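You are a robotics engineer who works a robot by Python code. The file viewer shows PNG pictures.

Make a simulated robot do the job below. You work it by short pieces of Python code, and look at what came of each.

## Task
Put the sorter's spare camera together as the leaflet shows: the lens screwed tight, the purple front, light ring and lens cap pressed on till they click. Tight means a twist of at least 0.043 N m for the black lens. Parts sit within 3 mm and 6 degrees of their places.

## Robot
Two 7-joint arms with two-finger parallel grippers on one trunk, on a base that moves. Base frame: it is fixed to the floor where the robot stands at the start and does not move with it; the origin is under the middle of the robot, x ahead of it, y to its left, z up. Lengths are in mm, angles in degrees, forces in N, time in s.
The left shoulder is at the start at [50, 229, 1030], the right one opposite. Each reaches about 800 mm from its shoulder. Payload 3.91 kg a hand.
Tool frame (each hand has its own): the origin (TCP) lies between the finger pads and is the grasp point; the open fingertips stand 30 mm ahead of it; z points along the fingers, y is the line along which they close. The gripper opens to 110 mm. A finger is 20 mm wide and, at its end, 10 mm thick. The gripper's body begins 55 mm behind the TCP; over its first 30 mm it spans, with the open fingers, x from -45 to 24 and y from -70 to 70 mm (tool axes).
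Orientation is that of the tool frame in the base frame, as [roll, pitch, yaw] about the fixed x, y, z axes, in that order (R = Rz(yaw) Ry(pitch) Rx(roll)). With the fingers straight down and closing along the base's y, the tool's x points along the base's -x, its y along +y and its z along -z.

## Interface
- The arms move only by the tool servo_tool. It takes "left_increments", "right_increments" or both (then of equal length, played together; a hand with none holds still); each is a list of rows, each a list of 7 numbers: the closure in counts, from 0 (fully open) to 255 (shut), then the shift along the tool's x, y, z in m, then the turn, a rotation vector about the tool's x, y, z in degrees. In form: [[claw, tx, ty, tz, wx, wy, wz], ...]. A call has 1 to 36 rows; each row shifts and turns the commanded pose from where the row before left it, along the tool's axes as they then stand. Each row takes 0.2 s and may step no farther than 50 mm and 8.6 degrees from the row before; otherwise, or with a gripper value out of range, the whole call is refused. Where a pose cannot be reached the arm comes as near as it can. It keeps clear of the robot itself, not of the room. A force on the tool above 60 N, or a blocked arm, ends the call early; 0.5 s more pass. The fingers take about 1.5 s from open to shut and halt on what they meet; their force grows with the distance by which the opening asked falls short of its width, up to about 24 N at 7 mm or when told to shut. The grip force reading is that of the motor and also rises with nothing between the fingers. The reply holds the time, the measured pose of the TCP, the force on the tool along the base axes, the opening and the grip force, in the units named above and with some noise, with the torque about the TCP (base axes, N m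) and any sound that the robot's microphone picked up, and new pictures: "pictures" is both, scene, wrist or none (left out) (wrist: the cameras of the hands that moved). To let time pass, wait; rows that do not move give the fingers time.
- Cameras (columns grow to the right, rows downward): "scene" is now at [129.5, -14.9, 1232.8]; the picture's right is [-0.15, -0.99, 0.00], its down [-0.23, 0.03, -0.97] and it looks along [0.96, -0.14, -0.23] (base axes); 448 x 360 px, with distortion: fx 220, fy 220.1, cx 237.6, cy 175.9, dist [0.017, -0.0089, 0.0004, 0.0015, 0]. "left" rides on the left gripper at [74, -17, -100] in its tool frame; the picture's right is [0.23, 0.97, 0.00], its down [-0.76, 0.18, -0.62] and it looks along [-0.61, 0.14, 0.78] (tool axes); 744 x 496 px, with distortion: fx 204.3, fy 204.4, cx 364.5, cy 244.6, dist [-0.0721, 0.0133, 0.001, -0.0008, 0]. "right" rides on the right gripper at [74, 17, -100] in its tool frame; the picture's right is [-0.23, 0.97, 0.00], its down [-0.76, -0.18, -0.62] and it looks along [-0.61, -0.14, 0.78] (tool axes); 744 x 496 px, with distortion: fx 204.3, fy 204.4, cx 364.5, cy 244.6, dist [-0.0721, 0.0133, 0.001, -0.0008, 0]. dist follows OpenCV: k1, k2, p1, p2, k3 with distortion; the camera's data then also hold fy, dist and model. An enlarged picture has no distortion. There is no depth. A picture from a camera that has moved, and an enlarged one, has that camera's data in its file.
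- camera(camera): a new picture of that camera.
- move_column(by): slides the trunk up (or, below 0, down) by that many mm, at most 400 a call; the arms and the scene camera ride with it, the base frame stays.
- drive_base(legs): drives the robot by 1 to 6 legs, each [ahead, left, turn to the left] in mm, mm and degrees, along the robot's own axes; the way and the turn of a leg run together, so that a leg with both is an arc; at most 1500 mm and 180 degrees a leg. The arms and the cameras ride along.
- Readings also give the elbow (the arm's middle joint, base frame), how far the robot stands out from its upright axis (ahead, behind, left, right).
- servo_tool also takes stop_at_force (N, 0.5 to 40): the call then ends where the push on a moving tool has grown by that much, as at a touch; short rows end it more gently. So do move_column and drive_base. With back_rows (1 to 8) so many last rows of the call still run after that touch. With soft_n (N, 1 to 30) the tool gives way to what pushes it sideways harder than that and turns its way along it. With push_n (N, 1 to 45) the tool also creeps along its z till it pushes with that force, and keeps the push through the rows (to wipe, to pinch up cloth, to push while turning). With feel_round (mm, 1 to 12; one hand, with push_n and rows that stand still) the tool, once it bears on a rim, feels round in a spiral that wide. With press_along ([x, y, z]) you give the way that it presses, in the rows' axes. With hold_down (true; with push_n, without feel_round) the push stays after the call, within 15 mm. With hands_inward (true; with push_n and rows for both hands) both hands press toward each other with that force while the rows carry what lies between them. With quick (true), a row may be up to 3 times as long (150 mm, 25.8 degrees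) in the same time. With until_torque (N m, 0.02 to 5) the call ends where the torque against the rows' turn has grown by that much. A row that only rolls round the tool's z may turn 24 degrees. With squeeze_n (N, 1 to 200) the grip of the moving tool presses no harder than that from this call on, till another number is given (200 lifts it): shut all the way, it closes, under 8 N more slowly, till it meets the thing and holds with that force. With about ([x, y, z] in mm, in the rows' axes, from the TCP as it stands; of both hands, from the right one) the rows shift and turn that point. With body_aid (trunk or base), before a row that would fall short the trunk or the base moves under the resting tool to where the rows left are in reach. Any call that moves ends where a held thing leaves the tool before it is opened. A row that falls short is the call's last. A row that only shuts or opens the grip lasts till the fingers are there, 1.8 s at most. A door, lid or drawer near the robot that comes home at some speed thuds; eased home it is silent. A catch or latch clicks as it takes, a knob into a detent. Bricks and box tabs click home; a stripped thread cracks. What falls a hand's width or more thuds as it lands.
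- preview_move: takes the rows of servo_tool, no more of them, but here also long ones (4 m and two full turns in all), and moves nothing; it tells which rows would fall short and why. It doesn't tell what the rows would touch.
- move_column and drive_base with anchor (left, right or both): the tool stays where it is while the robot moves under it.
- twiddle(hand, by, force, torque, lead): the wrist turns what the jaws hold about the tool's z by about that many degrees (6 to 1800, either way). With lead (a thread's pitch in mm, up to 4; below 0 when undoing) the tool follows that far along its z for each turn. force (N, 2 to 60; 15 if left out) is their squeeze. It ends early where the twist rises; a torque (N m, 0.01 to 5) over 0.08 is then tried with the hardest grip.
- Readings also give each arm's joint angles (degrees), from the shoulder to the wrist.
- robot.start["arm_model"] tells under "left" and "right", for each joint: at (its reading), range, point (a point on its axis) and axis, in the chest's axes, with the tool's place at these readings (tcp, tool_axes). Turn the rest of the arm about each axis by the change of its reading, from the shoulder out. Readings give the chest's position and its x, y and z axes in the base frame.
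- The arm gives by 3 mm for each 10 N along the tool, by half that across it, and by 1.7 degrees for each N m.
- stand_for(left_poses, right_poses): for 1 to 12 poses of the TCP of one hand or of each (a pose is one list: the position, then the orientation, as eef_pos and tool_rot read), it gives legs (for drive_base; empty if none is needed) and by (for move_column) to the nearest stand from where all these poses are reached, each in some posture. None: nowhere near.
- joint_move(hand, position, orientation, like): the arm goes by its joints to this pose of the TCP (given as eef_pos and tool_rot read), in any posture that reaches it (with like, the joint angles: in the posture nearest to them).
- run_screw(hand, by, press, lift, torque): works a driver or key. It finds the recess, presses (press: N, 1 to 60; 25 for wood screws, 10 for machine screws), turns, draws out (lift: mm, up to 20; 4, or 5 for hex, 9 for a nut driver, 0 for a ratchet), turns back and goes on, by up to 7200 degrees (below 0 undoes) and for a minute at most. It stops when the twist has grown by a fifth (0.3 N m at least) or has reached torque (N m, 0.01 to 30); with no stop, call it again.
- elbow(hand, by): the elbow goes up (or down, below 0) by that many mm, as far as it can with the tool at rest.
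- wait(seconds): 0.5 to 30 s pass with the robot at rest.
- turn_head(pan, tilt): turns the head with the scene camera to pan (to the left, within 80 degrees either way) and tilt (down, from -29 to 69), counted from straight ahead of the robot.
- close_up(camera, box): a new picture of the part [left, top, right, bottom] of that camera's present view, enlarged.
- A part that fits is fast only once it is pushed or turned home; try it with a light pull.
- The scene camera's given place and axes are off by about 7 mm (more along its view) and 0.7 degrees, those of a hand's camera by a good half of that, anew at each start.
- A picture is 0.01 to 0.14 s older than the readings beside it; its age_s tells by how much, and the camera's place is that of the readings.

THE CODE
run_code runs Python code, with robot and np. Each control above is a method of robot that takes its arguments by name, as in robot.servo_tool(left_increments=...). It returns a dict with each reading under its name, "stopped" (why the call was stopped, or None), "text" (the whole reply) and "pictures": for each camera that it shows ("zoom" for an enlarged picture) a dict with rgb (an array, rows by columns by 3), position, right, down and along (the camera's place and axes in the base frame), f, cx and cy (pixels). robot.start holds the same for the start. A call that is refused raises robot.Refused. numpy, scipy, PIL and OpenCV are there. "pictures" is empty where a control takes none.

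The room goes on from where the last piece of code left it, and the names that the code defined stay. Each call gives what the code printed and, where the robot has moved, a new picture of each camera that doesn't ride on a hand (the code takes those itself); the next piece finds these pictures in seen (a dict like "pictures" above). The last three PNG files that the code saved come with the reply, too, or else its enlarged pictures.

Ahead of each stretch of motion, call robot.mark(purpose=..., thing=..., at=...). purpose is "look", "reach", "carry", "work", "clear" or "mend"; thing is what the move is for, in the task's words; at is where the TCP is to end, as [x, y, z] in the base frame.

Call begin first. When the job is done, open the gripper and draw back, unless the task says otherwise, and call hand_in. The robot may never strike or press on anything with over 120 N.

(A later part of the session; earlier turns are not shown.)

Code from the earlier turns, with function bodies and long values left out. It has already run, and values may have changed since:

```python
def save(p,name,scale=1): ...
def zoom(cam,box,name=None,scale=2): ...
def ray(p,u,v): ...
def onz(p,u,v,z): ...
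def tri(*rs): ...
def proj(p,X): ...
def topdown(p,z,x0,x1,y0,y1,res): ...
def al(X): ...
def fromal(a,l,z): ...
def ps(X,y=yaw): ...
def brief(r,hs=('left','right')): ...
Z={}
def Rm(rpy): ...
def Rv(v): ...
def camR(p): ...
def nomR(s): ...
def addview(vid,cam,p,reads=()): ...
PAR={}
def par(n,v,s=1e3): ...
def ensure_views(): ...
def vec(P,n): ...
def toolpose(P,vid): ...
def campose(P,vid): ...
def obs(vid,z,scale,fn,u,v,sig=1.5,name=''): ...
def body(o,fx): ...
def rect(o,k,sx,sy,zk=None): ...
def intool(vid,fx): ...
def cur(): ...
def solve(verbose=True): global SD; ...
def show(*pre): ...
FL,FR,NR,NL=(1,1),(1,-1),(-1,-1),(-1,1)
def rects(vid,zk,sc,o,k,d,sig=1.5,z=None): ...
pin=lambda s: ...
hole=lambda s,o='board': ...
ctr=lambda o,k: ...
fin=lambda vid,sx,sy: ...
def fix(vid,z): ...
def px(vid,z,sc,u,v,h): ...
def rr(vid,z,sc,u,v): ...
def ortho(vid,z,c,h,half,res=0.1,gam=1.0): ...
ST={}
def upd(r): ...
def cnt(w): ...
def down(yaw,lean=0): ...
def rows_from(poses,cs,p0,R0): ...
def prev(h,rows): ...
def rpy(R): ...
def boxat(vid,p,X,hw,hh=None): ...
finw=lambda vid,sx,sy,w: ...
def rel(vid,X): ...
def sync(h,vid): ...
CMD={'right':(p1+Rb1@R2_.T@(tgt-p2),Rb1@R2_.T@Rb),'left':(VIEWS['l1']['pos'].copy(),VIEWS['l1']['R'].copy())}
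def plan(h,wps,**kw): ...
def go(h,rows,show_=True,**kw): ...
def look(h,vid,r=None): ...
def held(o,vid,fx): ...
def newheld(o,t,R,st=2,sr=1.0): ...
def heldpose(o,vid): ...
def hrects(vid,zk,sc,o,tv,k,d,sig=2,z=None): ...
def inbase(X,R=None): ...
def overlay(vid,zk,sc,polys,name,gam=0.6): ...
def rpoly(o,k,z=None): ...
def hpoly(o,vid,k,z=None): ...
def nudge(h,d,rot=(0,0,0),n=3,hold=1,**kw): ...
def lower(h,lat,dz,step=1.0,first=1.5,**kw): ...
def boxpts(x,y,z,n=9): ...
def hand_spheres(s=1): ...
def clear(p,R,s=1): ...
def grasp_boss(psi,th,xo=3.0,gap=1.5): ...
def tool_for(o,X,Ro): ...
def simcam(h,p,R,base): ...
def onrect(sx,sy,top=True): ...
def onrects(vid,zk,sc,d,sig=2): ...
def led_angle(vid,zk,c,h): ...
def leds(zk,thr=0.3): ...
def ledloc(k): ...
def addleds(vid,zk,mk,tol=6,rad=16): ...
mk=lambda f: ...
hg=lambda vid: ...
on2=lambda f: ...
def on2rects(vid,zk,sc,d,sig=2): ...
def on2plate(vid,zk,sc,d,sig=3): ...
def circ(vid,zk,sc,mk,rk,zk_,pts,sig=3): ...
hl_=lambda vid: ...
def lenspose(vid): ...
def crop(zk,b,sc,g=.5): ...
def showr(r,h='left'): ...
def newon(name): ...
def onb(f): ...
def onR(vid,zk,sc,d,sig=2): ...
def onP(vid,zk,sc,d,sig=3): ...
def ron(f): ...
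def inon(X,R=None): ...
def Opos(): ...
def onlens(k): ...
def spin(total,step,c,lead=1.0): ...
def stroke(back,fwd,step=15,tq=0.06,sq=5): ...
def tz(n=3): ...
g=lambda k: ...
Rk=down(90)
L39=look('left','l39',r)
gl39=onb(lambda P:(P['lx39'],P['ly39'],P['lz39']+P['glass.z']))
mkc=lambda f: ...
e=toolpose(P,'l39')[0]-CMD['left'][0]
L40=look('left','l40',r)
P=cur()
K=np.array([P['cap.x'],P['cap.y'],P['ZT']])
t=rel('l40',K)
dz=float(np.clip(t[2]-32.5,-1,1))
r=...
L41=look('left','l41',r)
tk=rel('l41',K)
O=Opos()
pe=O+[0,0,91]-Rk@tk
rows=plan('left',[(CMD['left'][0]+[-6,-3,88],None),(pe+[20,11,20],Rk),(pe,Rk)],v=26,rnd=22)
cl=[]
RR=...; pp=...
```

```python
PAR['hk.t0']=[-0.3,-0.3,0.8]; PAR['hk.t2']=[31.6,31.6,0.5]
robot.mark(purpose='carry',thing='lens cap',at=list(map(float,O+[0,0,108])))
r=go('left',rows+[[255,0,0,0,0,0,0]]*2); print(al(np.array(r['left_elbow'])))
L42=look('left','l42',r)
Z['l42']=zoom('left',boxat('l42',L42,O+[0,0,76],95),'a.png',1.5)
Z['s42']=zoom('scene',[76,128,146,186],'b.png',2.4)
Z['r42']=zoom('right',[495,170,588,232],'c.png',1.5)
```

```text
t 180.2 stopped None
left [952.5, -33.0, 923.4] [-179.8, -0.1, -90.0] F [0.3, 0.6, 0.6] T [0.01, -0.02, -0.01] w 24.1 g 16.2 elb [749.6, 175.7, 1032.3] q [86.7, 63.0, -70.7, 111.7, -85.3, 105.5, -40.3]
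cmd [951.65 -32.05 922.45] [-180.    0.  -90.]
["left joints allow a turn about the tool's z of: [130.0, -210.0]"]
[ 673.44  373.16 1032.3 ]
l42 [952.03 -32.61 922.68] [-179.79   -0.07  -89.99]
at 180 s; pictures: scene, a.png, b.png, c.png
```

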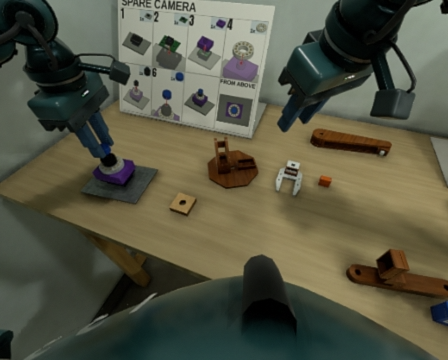

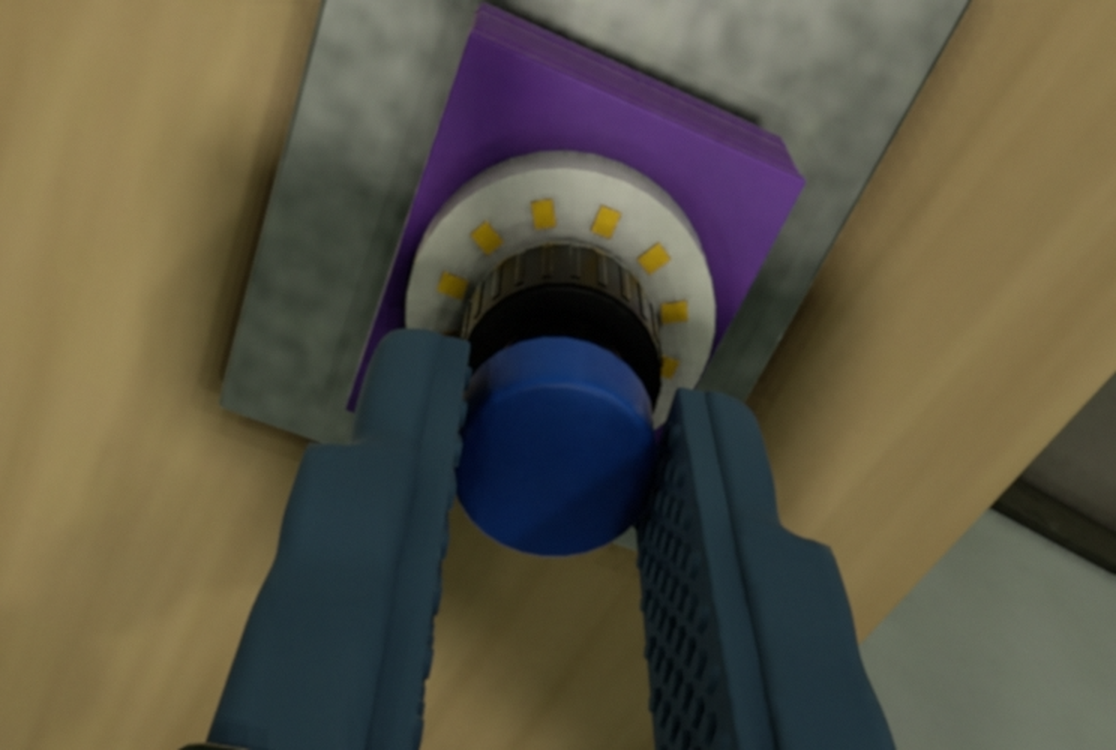

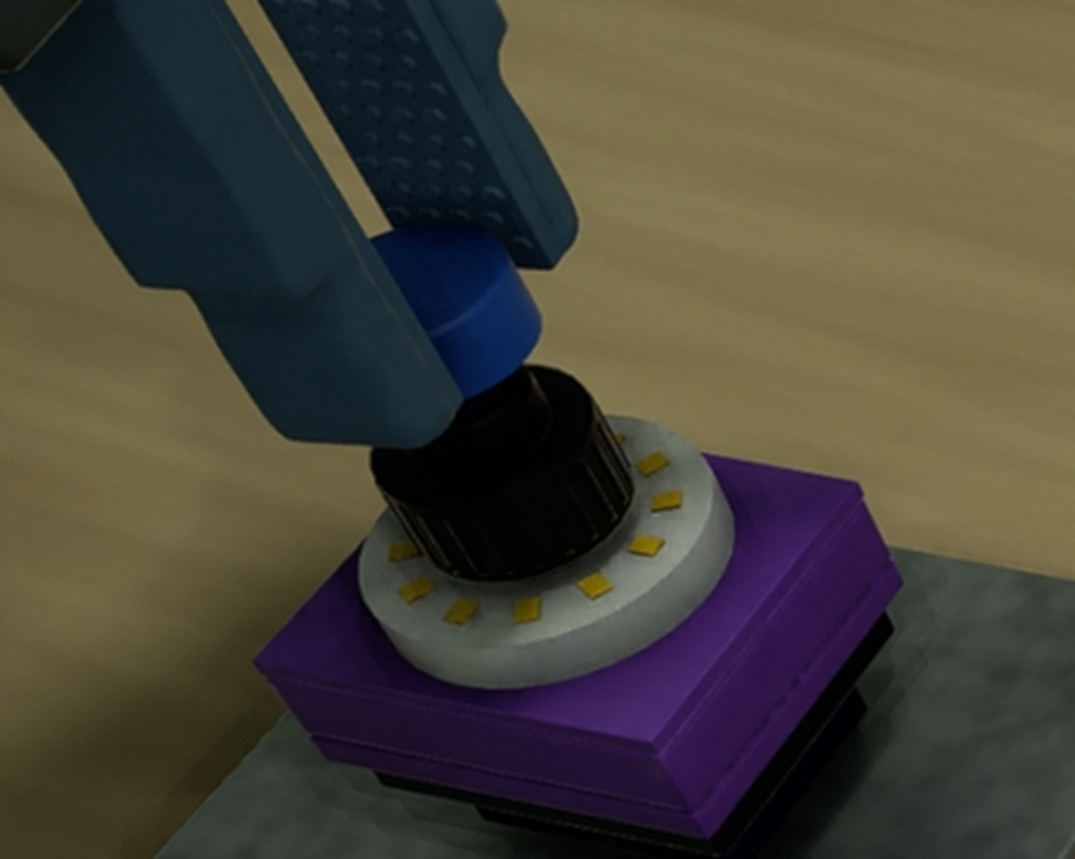

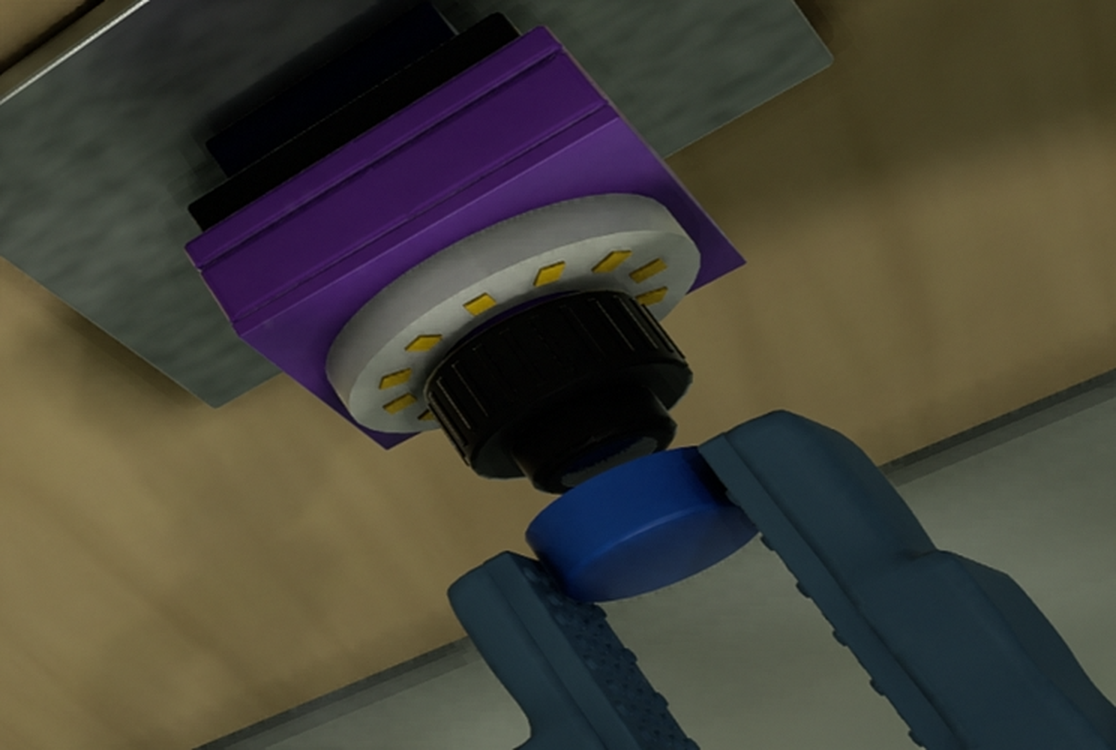

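```python
addview('s42','scene',Z['s42']); addview('r42','right',Z['r42']); ensure_views()
onR('l42','l42',1.5,{FR:(472,31),NR:(806,181),FL:(346,410)}); onP('l42','l42',1.5,{FL:(219,407)})
onR('s42','s42',2.4,{FR:(859,483),NR:(656,746),NL:(252,662)})
onR('r42','r42',1.5,{FR:(240,337),NR:(619,117),NL:(747,263),FL:(386,449)}); onP('r42','r42',1.5,{NL:(834,61),FL:(216,409)},4)
solve(False); addleds('l42','l42',ron); addleds('s42','s42',ron); addleds('r42','r42',ron)
hk=lambda vid:(lambda f:held('hk',vid,f))
circ('l42','l42',1.5,hk('l42'),'capr','capz',[(555,556),(485,534),(620,535),(459,490)],2.5)
circ('l42','l42',1.5,hk('l42'),'capr','capz0',[(555,336),(500,350),(612,351)],2.5)
circ('l41','l41',1.5,hk('l41'),'capr','capz',[(545,481),(455,451),(625,456)],2.5)
circ('l41','l41',1.5,hk('l41'),'capr','capz0',[(547,199),(480,216),(615,217)],2.5)
circ('s42','s42',2.4,hk('l42'),'capr','capz0',[(480,393),(520,367),(541,330)],3)
circ('s42','s42',2.4,hk('l42'),'capr','capz',[(385,233),(440,221),(485,230)],3)
circ('r42','r42',1.5,hk('l42'),'capr','capz0',[(528,530),(565,492),(620,463),(680,448)],3)
circ('r42','r42',1.5,hk('l42'),'capr','capz',[(600,602),(680,581),(745,543)],3)
solve(); show('hk','l42','on5'); print(inon(*heldpose('hk','l42')))
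def cpoly(mk,r,z): P=cur(); return [mk(lambda P,a=a:(r*np.cos(a),r*np.sin(a),z))(P) for a in np.linspace(0,2*np.pi,48)]
P=cur()
pl=[(cpoly(hk('l42'),12.47,.3),(0,255,255)),(cpoly(hk('l42'),12.47,10.5),(0,255,0)),(cpoly(onb,9,P['lz39']+34.2),(255,0,0)),(cpoly(onb,14,P['lz39']+26.5),(255,255,0))]
overlay('r42','r42',1.5,pl,'a.png'); overlay('s42','s42',2.4,pl,'b.png')
```

```text
l42 l42 6 leds, shift [-0.36 -0.18]
s42 s42 7 leds, shift [-0.77 -0.85]
r42 r42 8 leds, shift [-0.43 -0.11]
rms 0.5793593971064861 []
hk.t0=-0.26(0.24)  hk.r0=0.23(0.58)  hk.t1=-0.09(0.18)  hk.r1=-0.26(0.58)  hk.t2=31.98(0.37)  hk.r2=-0.00(0.60)
l42.t0=0.08(0.28)  l42.r0=0.00(0.04)  l42.t1=0.08(0.31)  l42.r1=-0.00(0.04)  l42.t2=0.03(0.28)  l42.r2=0.00(0.04)
on5.x=951.46(0.29)  on5.y=-31.18(0.33)  on5.yaw=-9.15(0.10)
(array([ 1.02, -0.98, 90.93]), array([-0.45, -0.2 , 99.16]))
at 180 s; pictures: a.png, b.png
```

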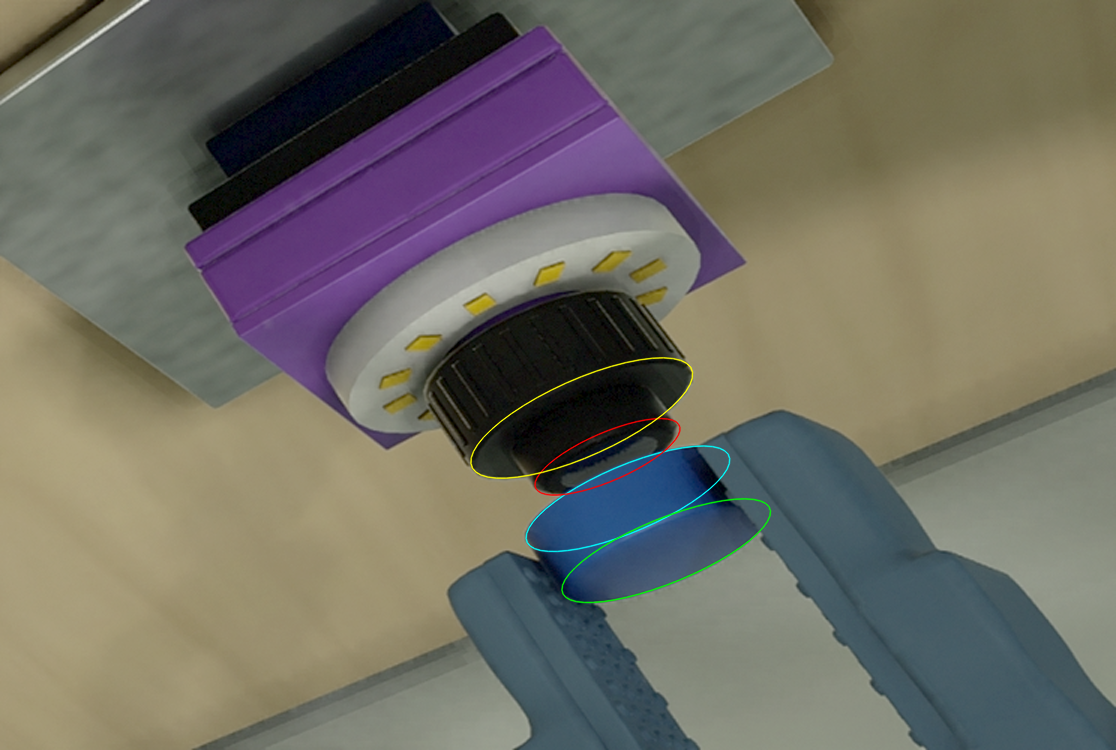

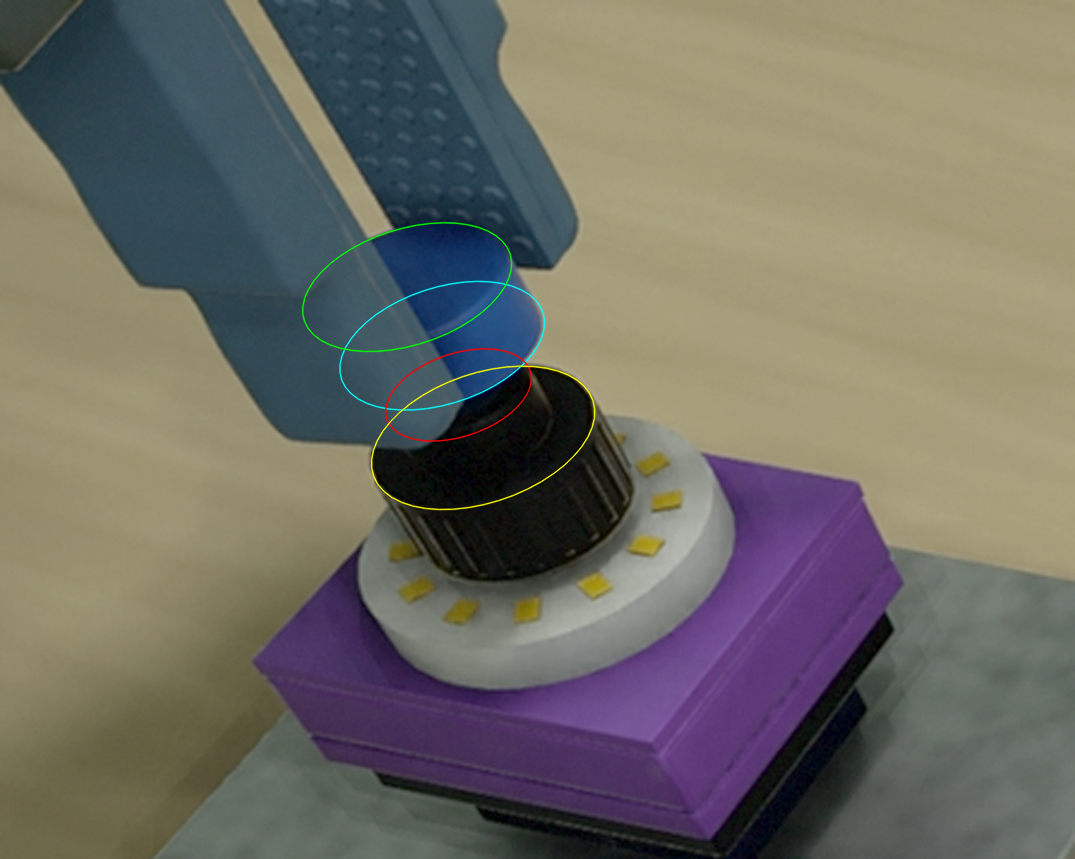

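```python
r=nudge('left',[-0.7,0.85,-5.3],n=3,hold=2)
L43=look('left','l43',r)
Z['l43']=zoom('left',boxat('l43',L43,O+[0,0,74],100),'a.png',1.5)
Z['r43']=zoom('right',[495,170,588,232],'c.png',1.5)
addleds('l43','l43',ron)
```

```text
t 181.3 stopped None
left [953.3, -33.3, 917.2] [-179.8, -0.1, -90.0] F [0.0, -0.6, -0.7] T [-0.02, 0.01, 0.0] w 24.1 g 16.5 elb [746.0, 174.1, 1026.3] q [86.1, 63.1, -71.0, 112.0, -85.8, 104.9, -40.4]
cmd [951.01 -31.16 917.15] [-180.    0.  -90.]
["left joints allow a turn about the tool's z of: [130.0, -210.0]"]
l43 [952.32 -32.91 917.47] [-179.75   -0.07  -90.01]
l43 l43 6 leds, shift [-0.07 -1.88]
at 181 s; pictures: scene, a.png, c.png
```

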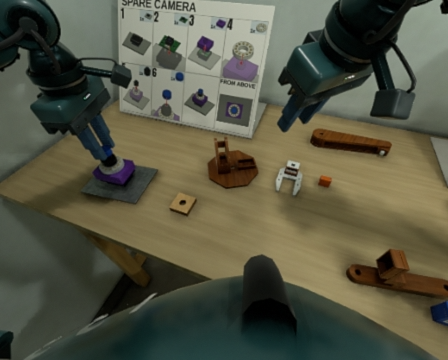

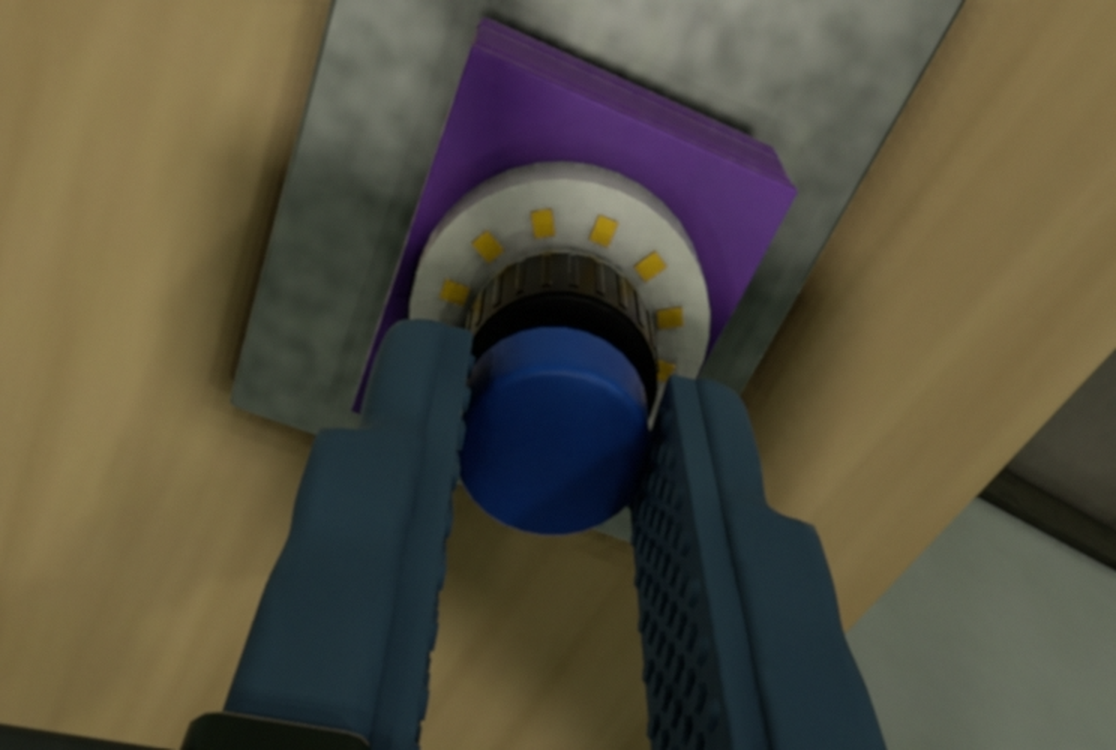

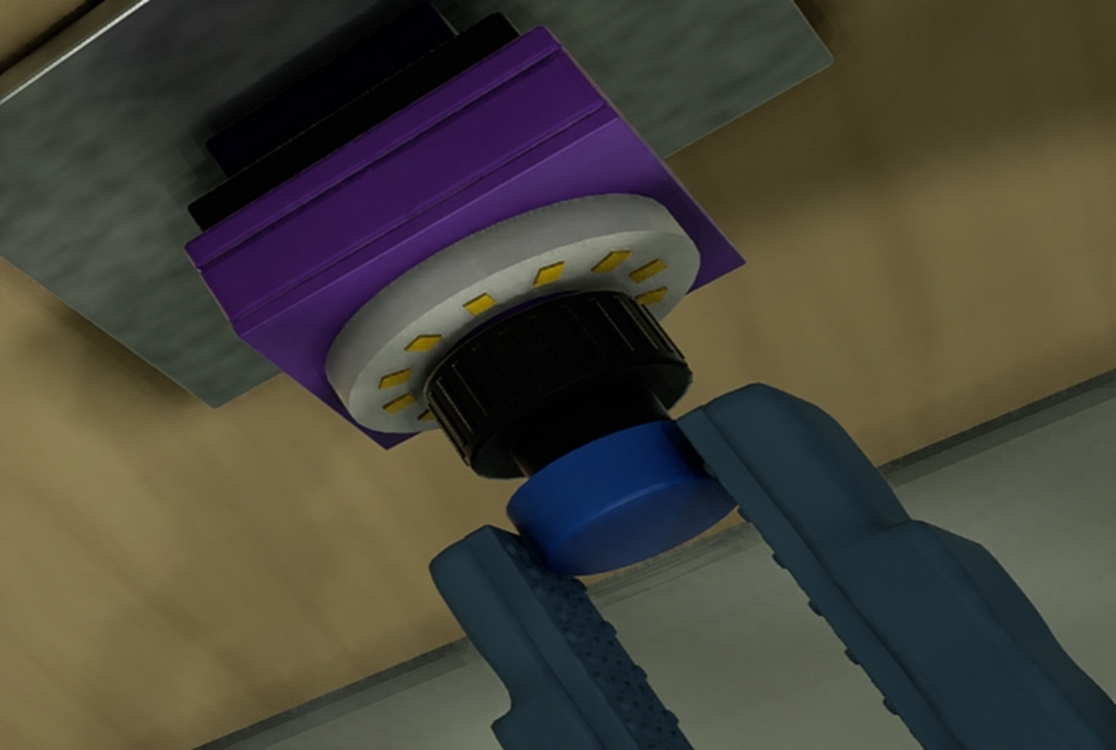

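```python
onR('l43','l43',1.5,{FR:(473,44),NR:(797,190),FL:(352,411)}); onP('l43','l43',1.5,{FL:(229,404)})
circ('r42','r43',1.5,hk('l43'),'capr','capz0',[(508,505),(545,467),(600,438),(660,421)],3)
circ('r42','r43',1.5,hk('l43'),'capr','capz',[(580,576),(660,554),(725,516)],3)
solve(); d,a=inon(*heldpose('hk','l43')); print(d,a,toolpose(cur(),'l43')[0]-CMD['left'][0])
```

```text
rms 0.5744267894724094 []
[ 1.14 -0.89 85.65] [-0.48 -0.24 99.16] [ 1.23 -1.49  0.35]
at 181 s; pictures: none, as the robot has not moved
```

```python
r=nudge('left',[-0.95,0.9,-0.6],n=2,hold=2)
L44=look('left','l44',r)
Z['l44']=zoom('left',boxat('l44',L44,O+[0,0,74],100),'a.png',1.5)
Z['r44']=zoom('right',[495,170,588,232],'c.png',1.5)
addleds('l44','l44',ron); solve(); print(inon(*heldpose('hk','l44')))
```

```text
t 182.2 stopped None
left [953.0, -31.7, 916.4] [-179.8, -0.1, -90.0] F [0.4, -0.9, 0.0] T [-0.01, -0.01, 0.02] w 24.1 g 16.3 elb [745.9, 176.6, 1027.1] q [85.9, 63.6, -71.0, 112.1, -86.0, 104.7, -40.7]
cmd [950.11 -30.2  916.55] [-180.    0.  -90.]
["left joints allow a turn about the tool's z of: [130.0, -210.0]"]
l44 [953.1  -30.72 916.02] [-179.74   -0.15  -90.04]
l44 l44 6 leds, shift [-6.45 -2.09]
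rms 0.5728085818469012 []
(array([ 0.31,  0.95, 84.3 ]), array([-0.49, -0.16, 99.13]))
at 182 s; pictures: scene, a.png, c.png
```

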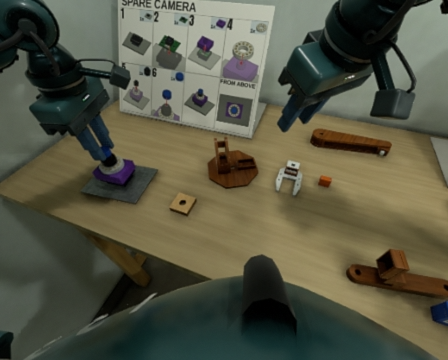

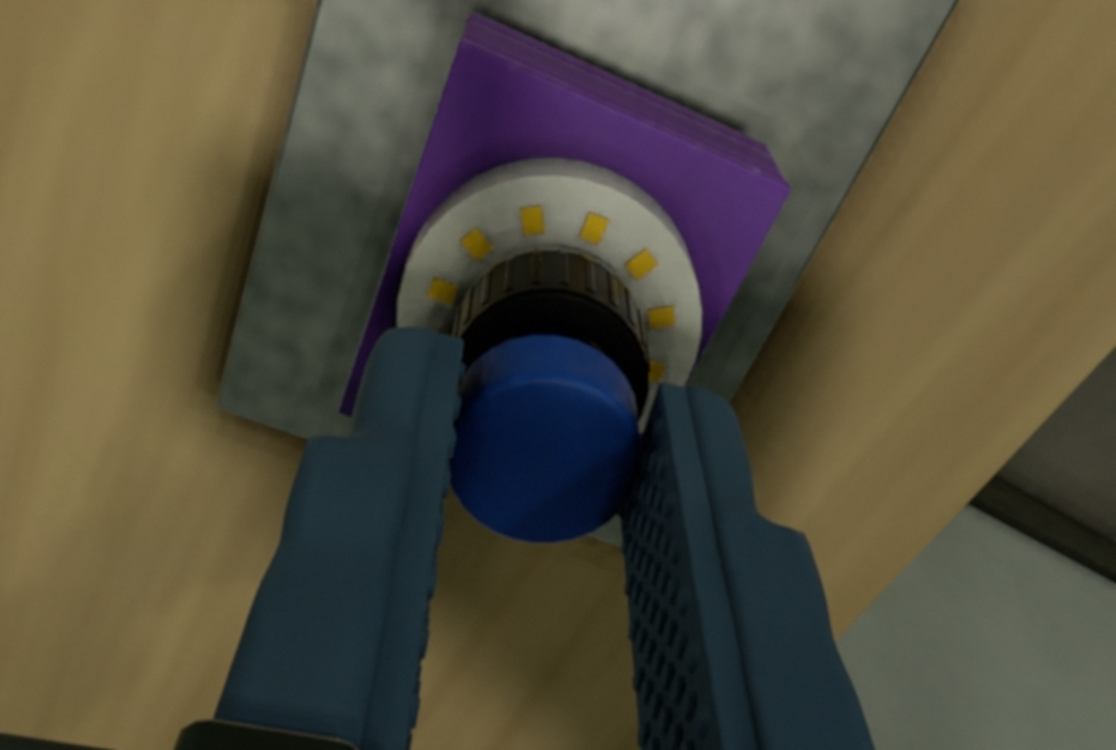

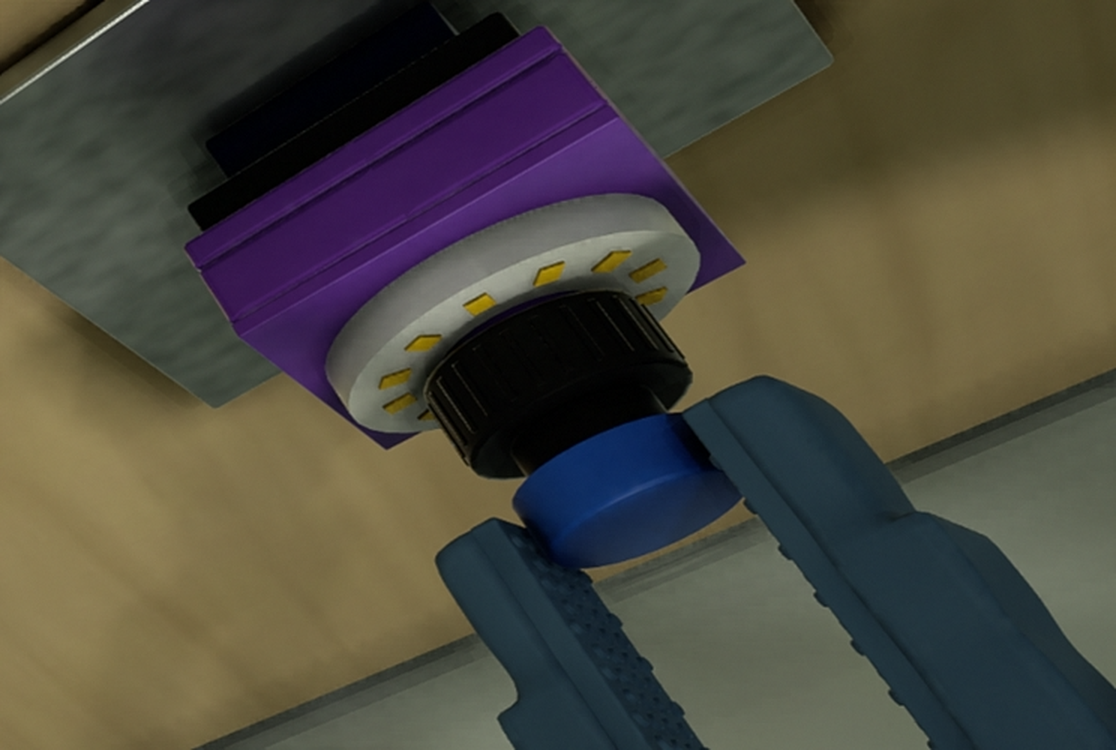

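```python
onR('l44','l44',1.5,{FR:(461,39),NR:(791,189),FL:(339,414)}); onP('l44','l44',1.5,{FL:(218,408)})
circ('r42','r44',1.5,hk('l44'),'capr','capz0',[(514,499),(551,461),(606,431),(666,414)],3)
circ('r42','r44',1.5,hk('l44'),'capr','capz',[(586,569),(666,547),(731,509)],3)
solve(); d,a=inon(*heldpose('hk','l44')); print(d,a)
r=lower('left',(-d[0]*0.4,-d[1]*0.6),13,step=1.0,first=0.6,stop_at_force=4)
L45=look('left','l45',r); print(inon(*heldpose('hk','l45')))
Z['l45']=zoom('left',boxat('l45',L45,O+[0,0,72],100),'a.png',1.5)
Z['r45']=zoom('right',[495,170,588,232],'c.png',1.5)
```

```text
rms 0.570334889359519 []
[ 0.31  0.96 84.21] [-0.5  -0.19 99.13]
t 184.9 stopped stopped in row 11 (left hand): the force on the tool changed by as much as was asked; the commanded pose now lies on the row's line, as far along as the tool got
left [951.9, -31.2, 910.3] [-179.8, -0.1, -90.0] F [-0.2, 0.0, 0.2] T [0.01, -0.03, -0.03] w 24.1 g 15.9 elb [744.9, 175.9, 1023.8] q [85.0, 63.7, -71.3, 112.6, -86.6, 103.8, -40.6]
cmd [951.9 -31.2 910.3] [-179.8   -0.1  -90. ]
["left joints allow a turn about the tool's z of: [130.0, -210.0]", "stopped in row 11 (left hand): the force on the tool changed by as much as was asked; the commanded pose now lies on the row's line, as far along as the tool got"]
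l45 [951.77 -31.39 909.55] [-179.88   -0.05  -90.02]
(array([ 0.18,  0.25, 77.69]), array([-0.37, -0.3 , 99.15]))
at 185 s; pictures: scene, a.png, c.png
```

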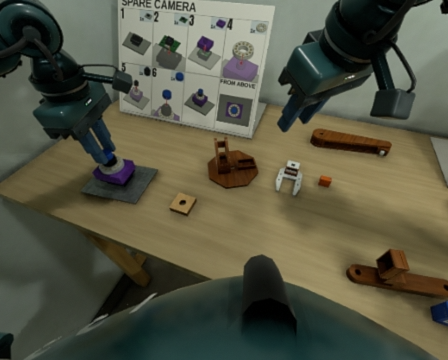

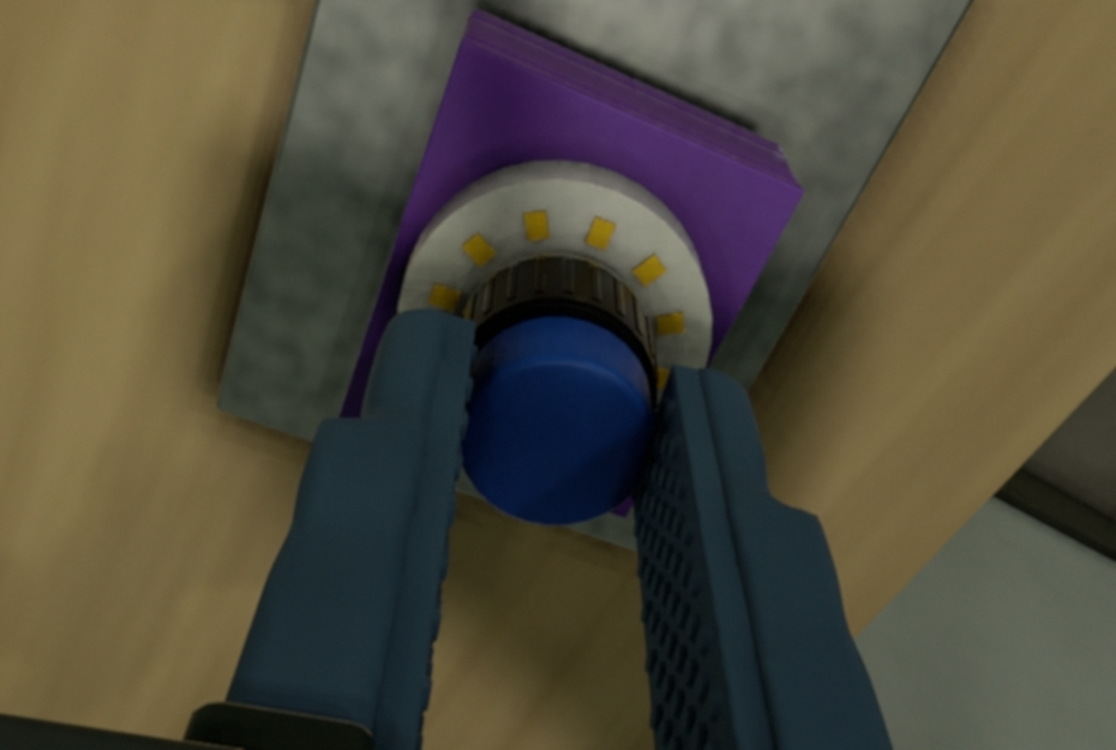

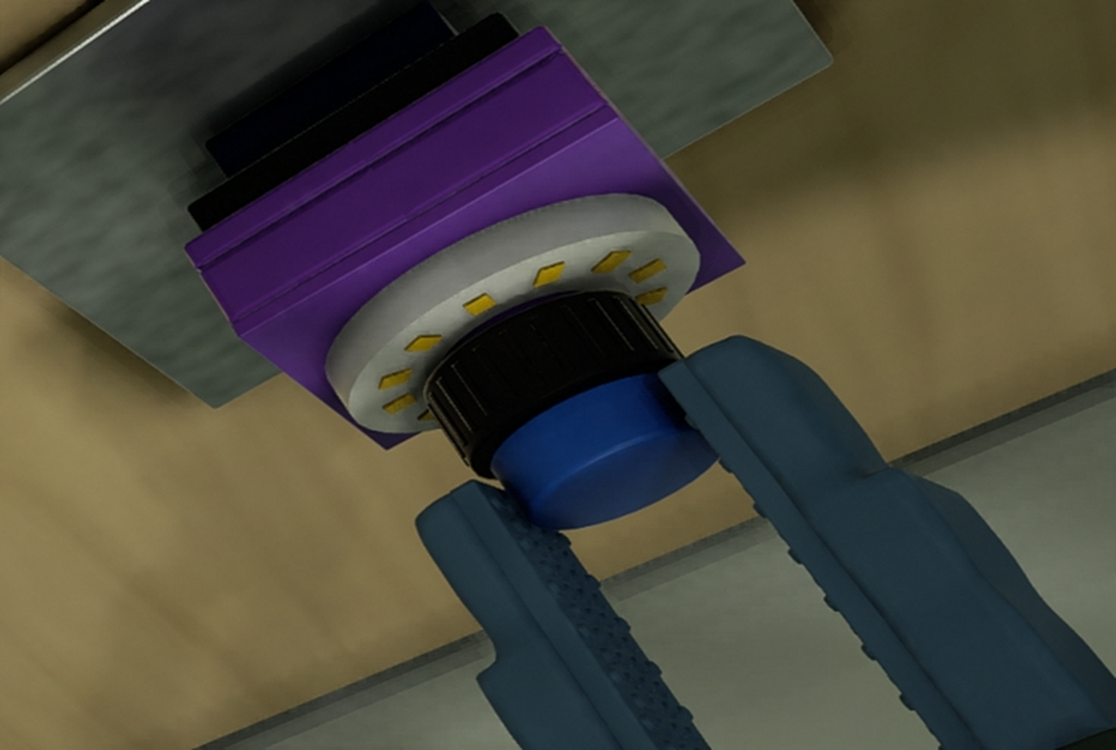

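```python
robot.mark(purpose='work',thing='lens cap',at=list(map(float,CMD['left'][0]-[0,0,2])))
r=lower('left',(0,0),5.5,step=0.9,first=0.9,stop_at_force=12)
L46=look('left','l46',r); print(inon(*heldpose('hk','l46')))
Z['r46']=zoom('right',[495,170,588,232],'c.png',1.5)
```

```text
t 186.5 stopped None
left [952.0, -30.8, 908.1] [-179.6, -0.2, -90.0] F [1.2, 0.9, 9.7] T [0.04, -0.01, 0.01] w 24.1 g 16.8 elb [745.6, 174.4, 1023.8] q [84.7, 63.8, -71.2, 112.7, -86.9, 103.5, -40.6]
cmd [951.9 -31.2 904.8] [-179.8   -0.1  -90. ]
["left joints allow a turn about the tool's z of: [130.0, -210.0]", 'heard: snap']
l46 [951.27 -31.59 907.86] [-179.64    0.01  -90.02]
(array([-0.16,  0.03, 76.  ]), array([-0.61, -0.36, 99.16]))
at 187 s; pictures: scene, c.png
```

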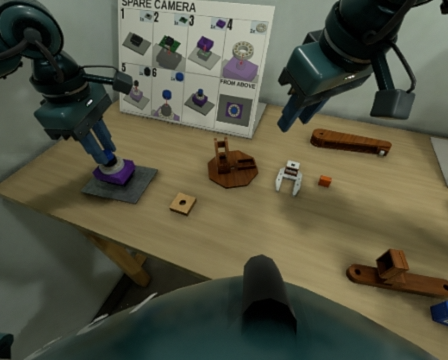

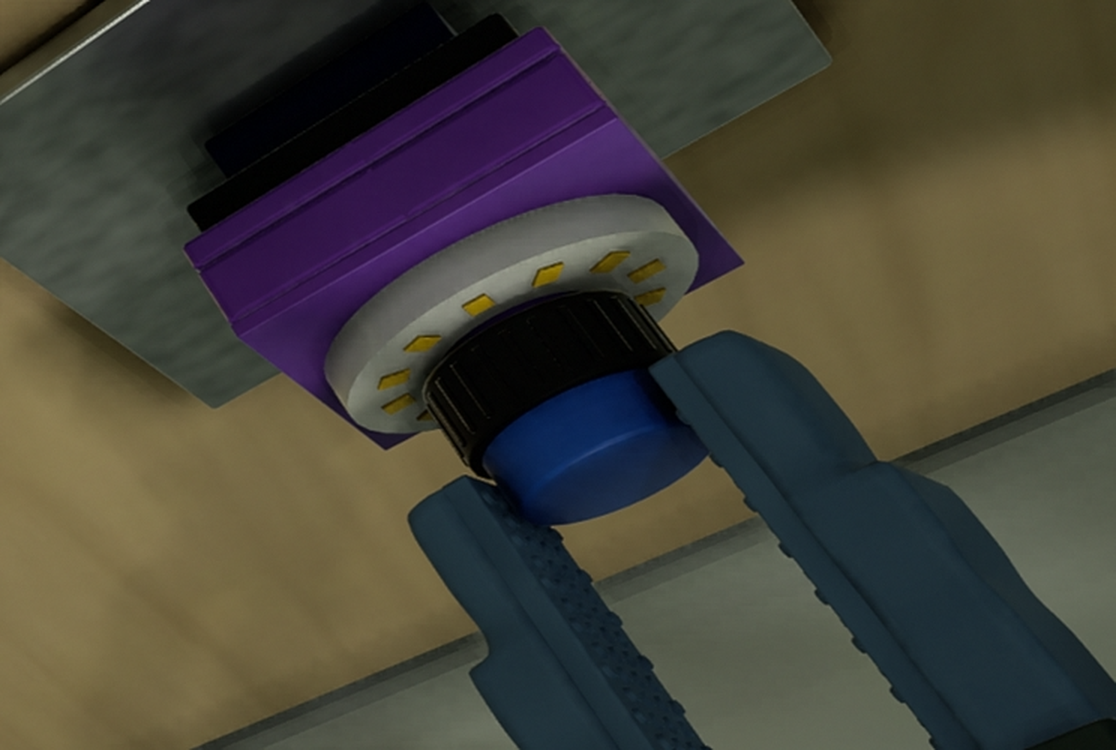

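```python
r=nudge('left',[0,0,4.0],n=3,hold=2)
Z['r47']=zoom('right',[495,170,588,232],'c.png',1.5)
```

```text
t 187.6 stopped None
left [952.0, -30.8, 908.1] [-179.7, -0.2, -89.9] F [3.1, -0.3, 3.1] T [0.05, -0.03, 0.0] w 24.1 g 16.1 elb [745.6, 174.4, 1023.8] q [84.8, 63.8, -71.2, 112.8, -86.8, 103.6, -40.5]
cmd [951.9 -31.2 908.8] [-179.8   -0.1  -90. ]
["left joints allow a turn about the tool's z of: [130.0, -210.0]"]
at 188 s; pictures: scene, c.png
```

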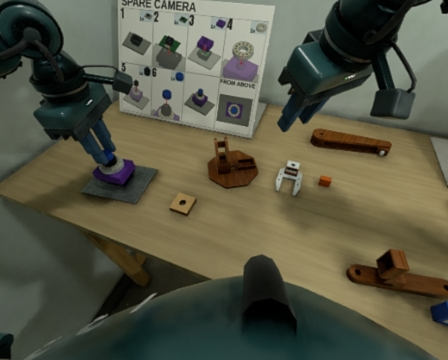

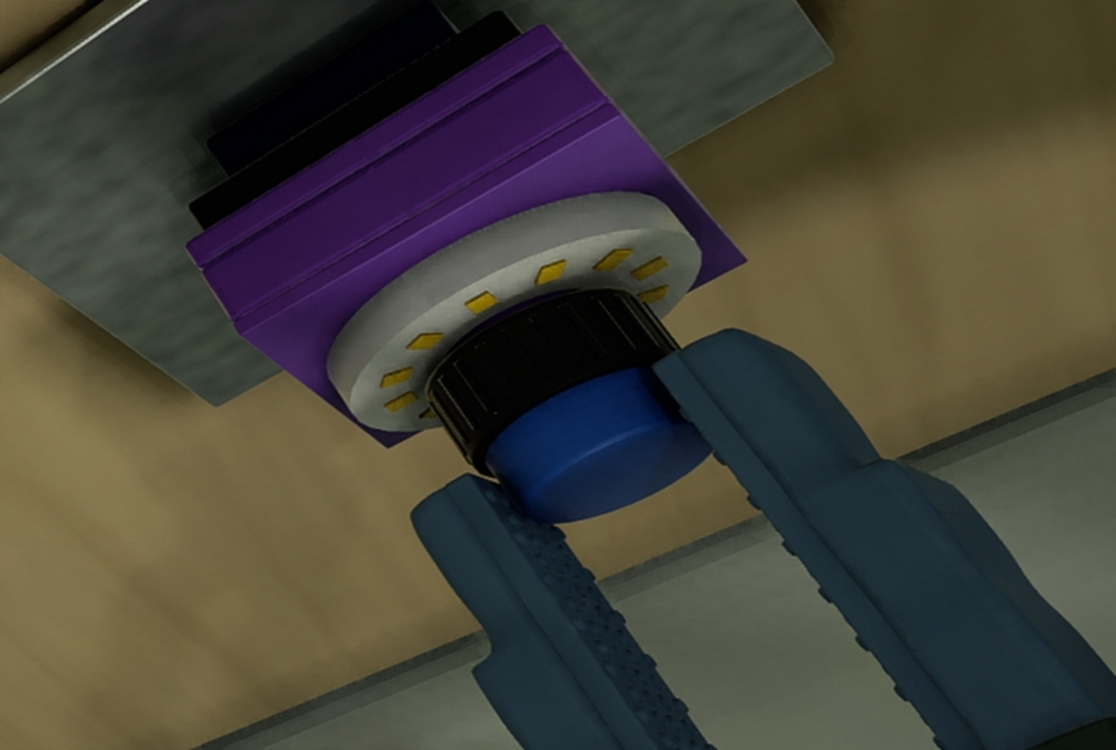

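```python
r=nudge('left',[0.4,0,2.0],n=2,hold=2)
Z['r48']=zoom('right',[495,170,588,232],'c.png',1.5)
```

```text
t 188.5 stopped None
left [951.6, -30.8, 908.1] [-180.0, -0.1, -90.0] F [-2.3, -0.3, -1.6] T [0.02, 0.07, -0.04] w 24.1 g 16.4 elb [749.2, 177.7, 1025.5] q [84.8, 63.7, -71.2, 112.6, -86.6, 103.9, -40.5]
cmd [952.3  -31.22 910.8 ] [-179.8   -0.1  -90. ]
["left joints allow a turn about the tool's z of: [130.0, -210.0]"]
at 189 s; pictures: scene, c.png
```

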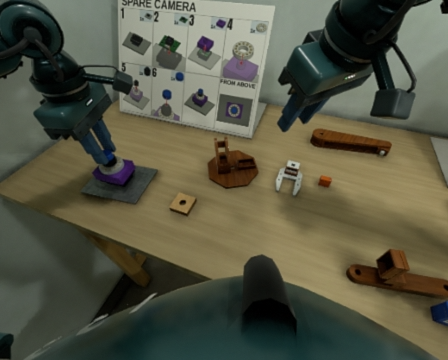

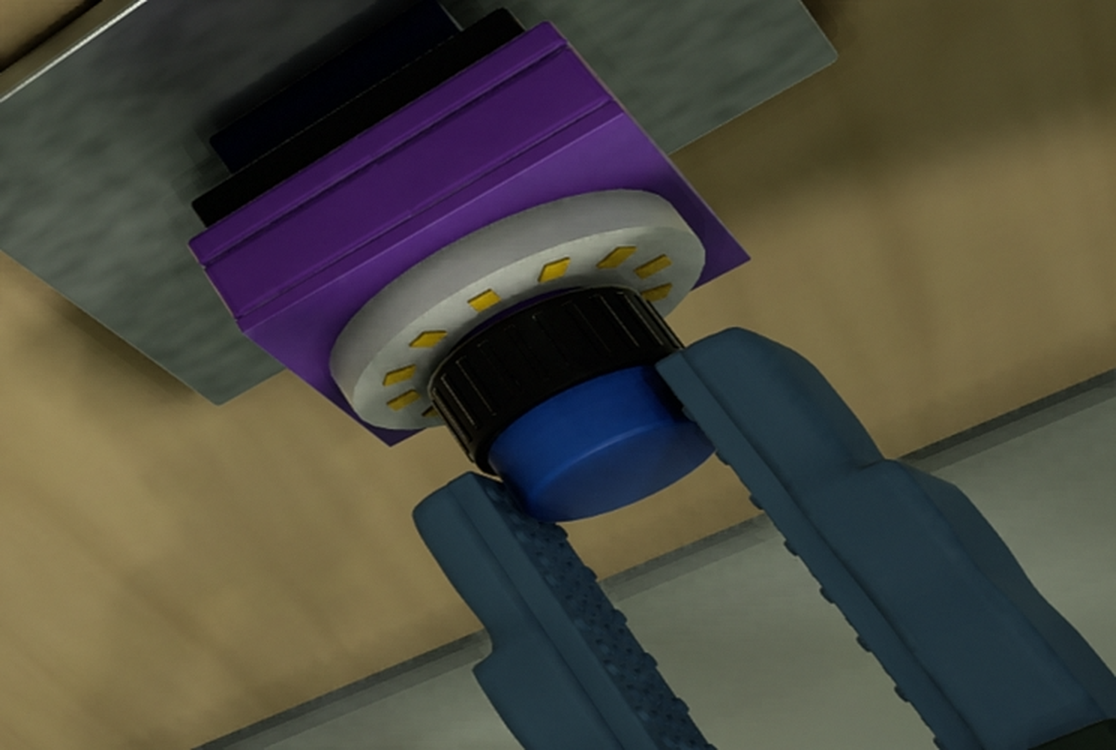

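```python
p,R=CMD['left']
robot.mark(purpose='clear',thing='lens cap',at=list(map(float,p+[15,-20,95])))
c=cnt(48)
r=go('left',[[c,0,0,0.001,0,0,0],[c,0,0,0,0,0,0],[c,0,0,0,0,0,0]])
p,R=CMD['left']
rows=plan('left',[(p+[0,0,40],None),(p+[15,-20,95],None)],w=70,v=24,rnd=16); prev('left',rows)
r=go('left',rows+[[rows[-1][0],0,0,0,0,0,0]]); print(al(np.array(r['left_elbow'])))
L49=look('left','l49',r)
Z['l49']=zoom('left',boxat('l49',L49,O+[0,0,50],80),'a.png',1.5)
Z['s49']=zoom('scene',[76,134,160,206],'b.png',2.4)
Z['r49']=zoom('right',[495,170,588,232],'c.png',1.5)
```

```text
t 189.2 stopped None
left [950.9, -31.5, 908.8] [-180.0, -0.1, -90.0] F [-0.1, -0.1, -0.8] T [0.01, 0.02, 0.01] w 47.7 g 0.0 elb [749.2, 177.7, 1025.5] q [84.9, 63.6, -71.1, 112.5, -86.5, 103.9, -40.6]
cmd [952.3  -31.23 909.8 ] [-179.8   -0.1  -90. ]
["left joints allow a turn about the tool's z of: [130.0, -210.0]"]
every row is in reach
t 191.0 stopped None
left [966.8, -51.2, 1004.9] [-179.9, -0.2, -90.1] F [0.9, 0.1, 0.2] T [0.02, -0.02, 0.02] w 69.9 g 0.0 elb [771.7, 153.6, 1090.9] q [106.5, 56.2, -81.2, 102.9, -75.3, 109.4, -39.6]
cmd [ 967.3   -51.23 1004.8 ] [-179.8   -0.1  -90. ]
["left joints allow a turn about the tool's z of: [130.0, -210.0]"]
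[ 700.72  357.92 1090.9 ]
l49 [ 966.45  -51.5  1004.2 ] [-179.94   -0.14  -90.15]
at 191 s; pictures: scene, a.png, b.png, c.png
```

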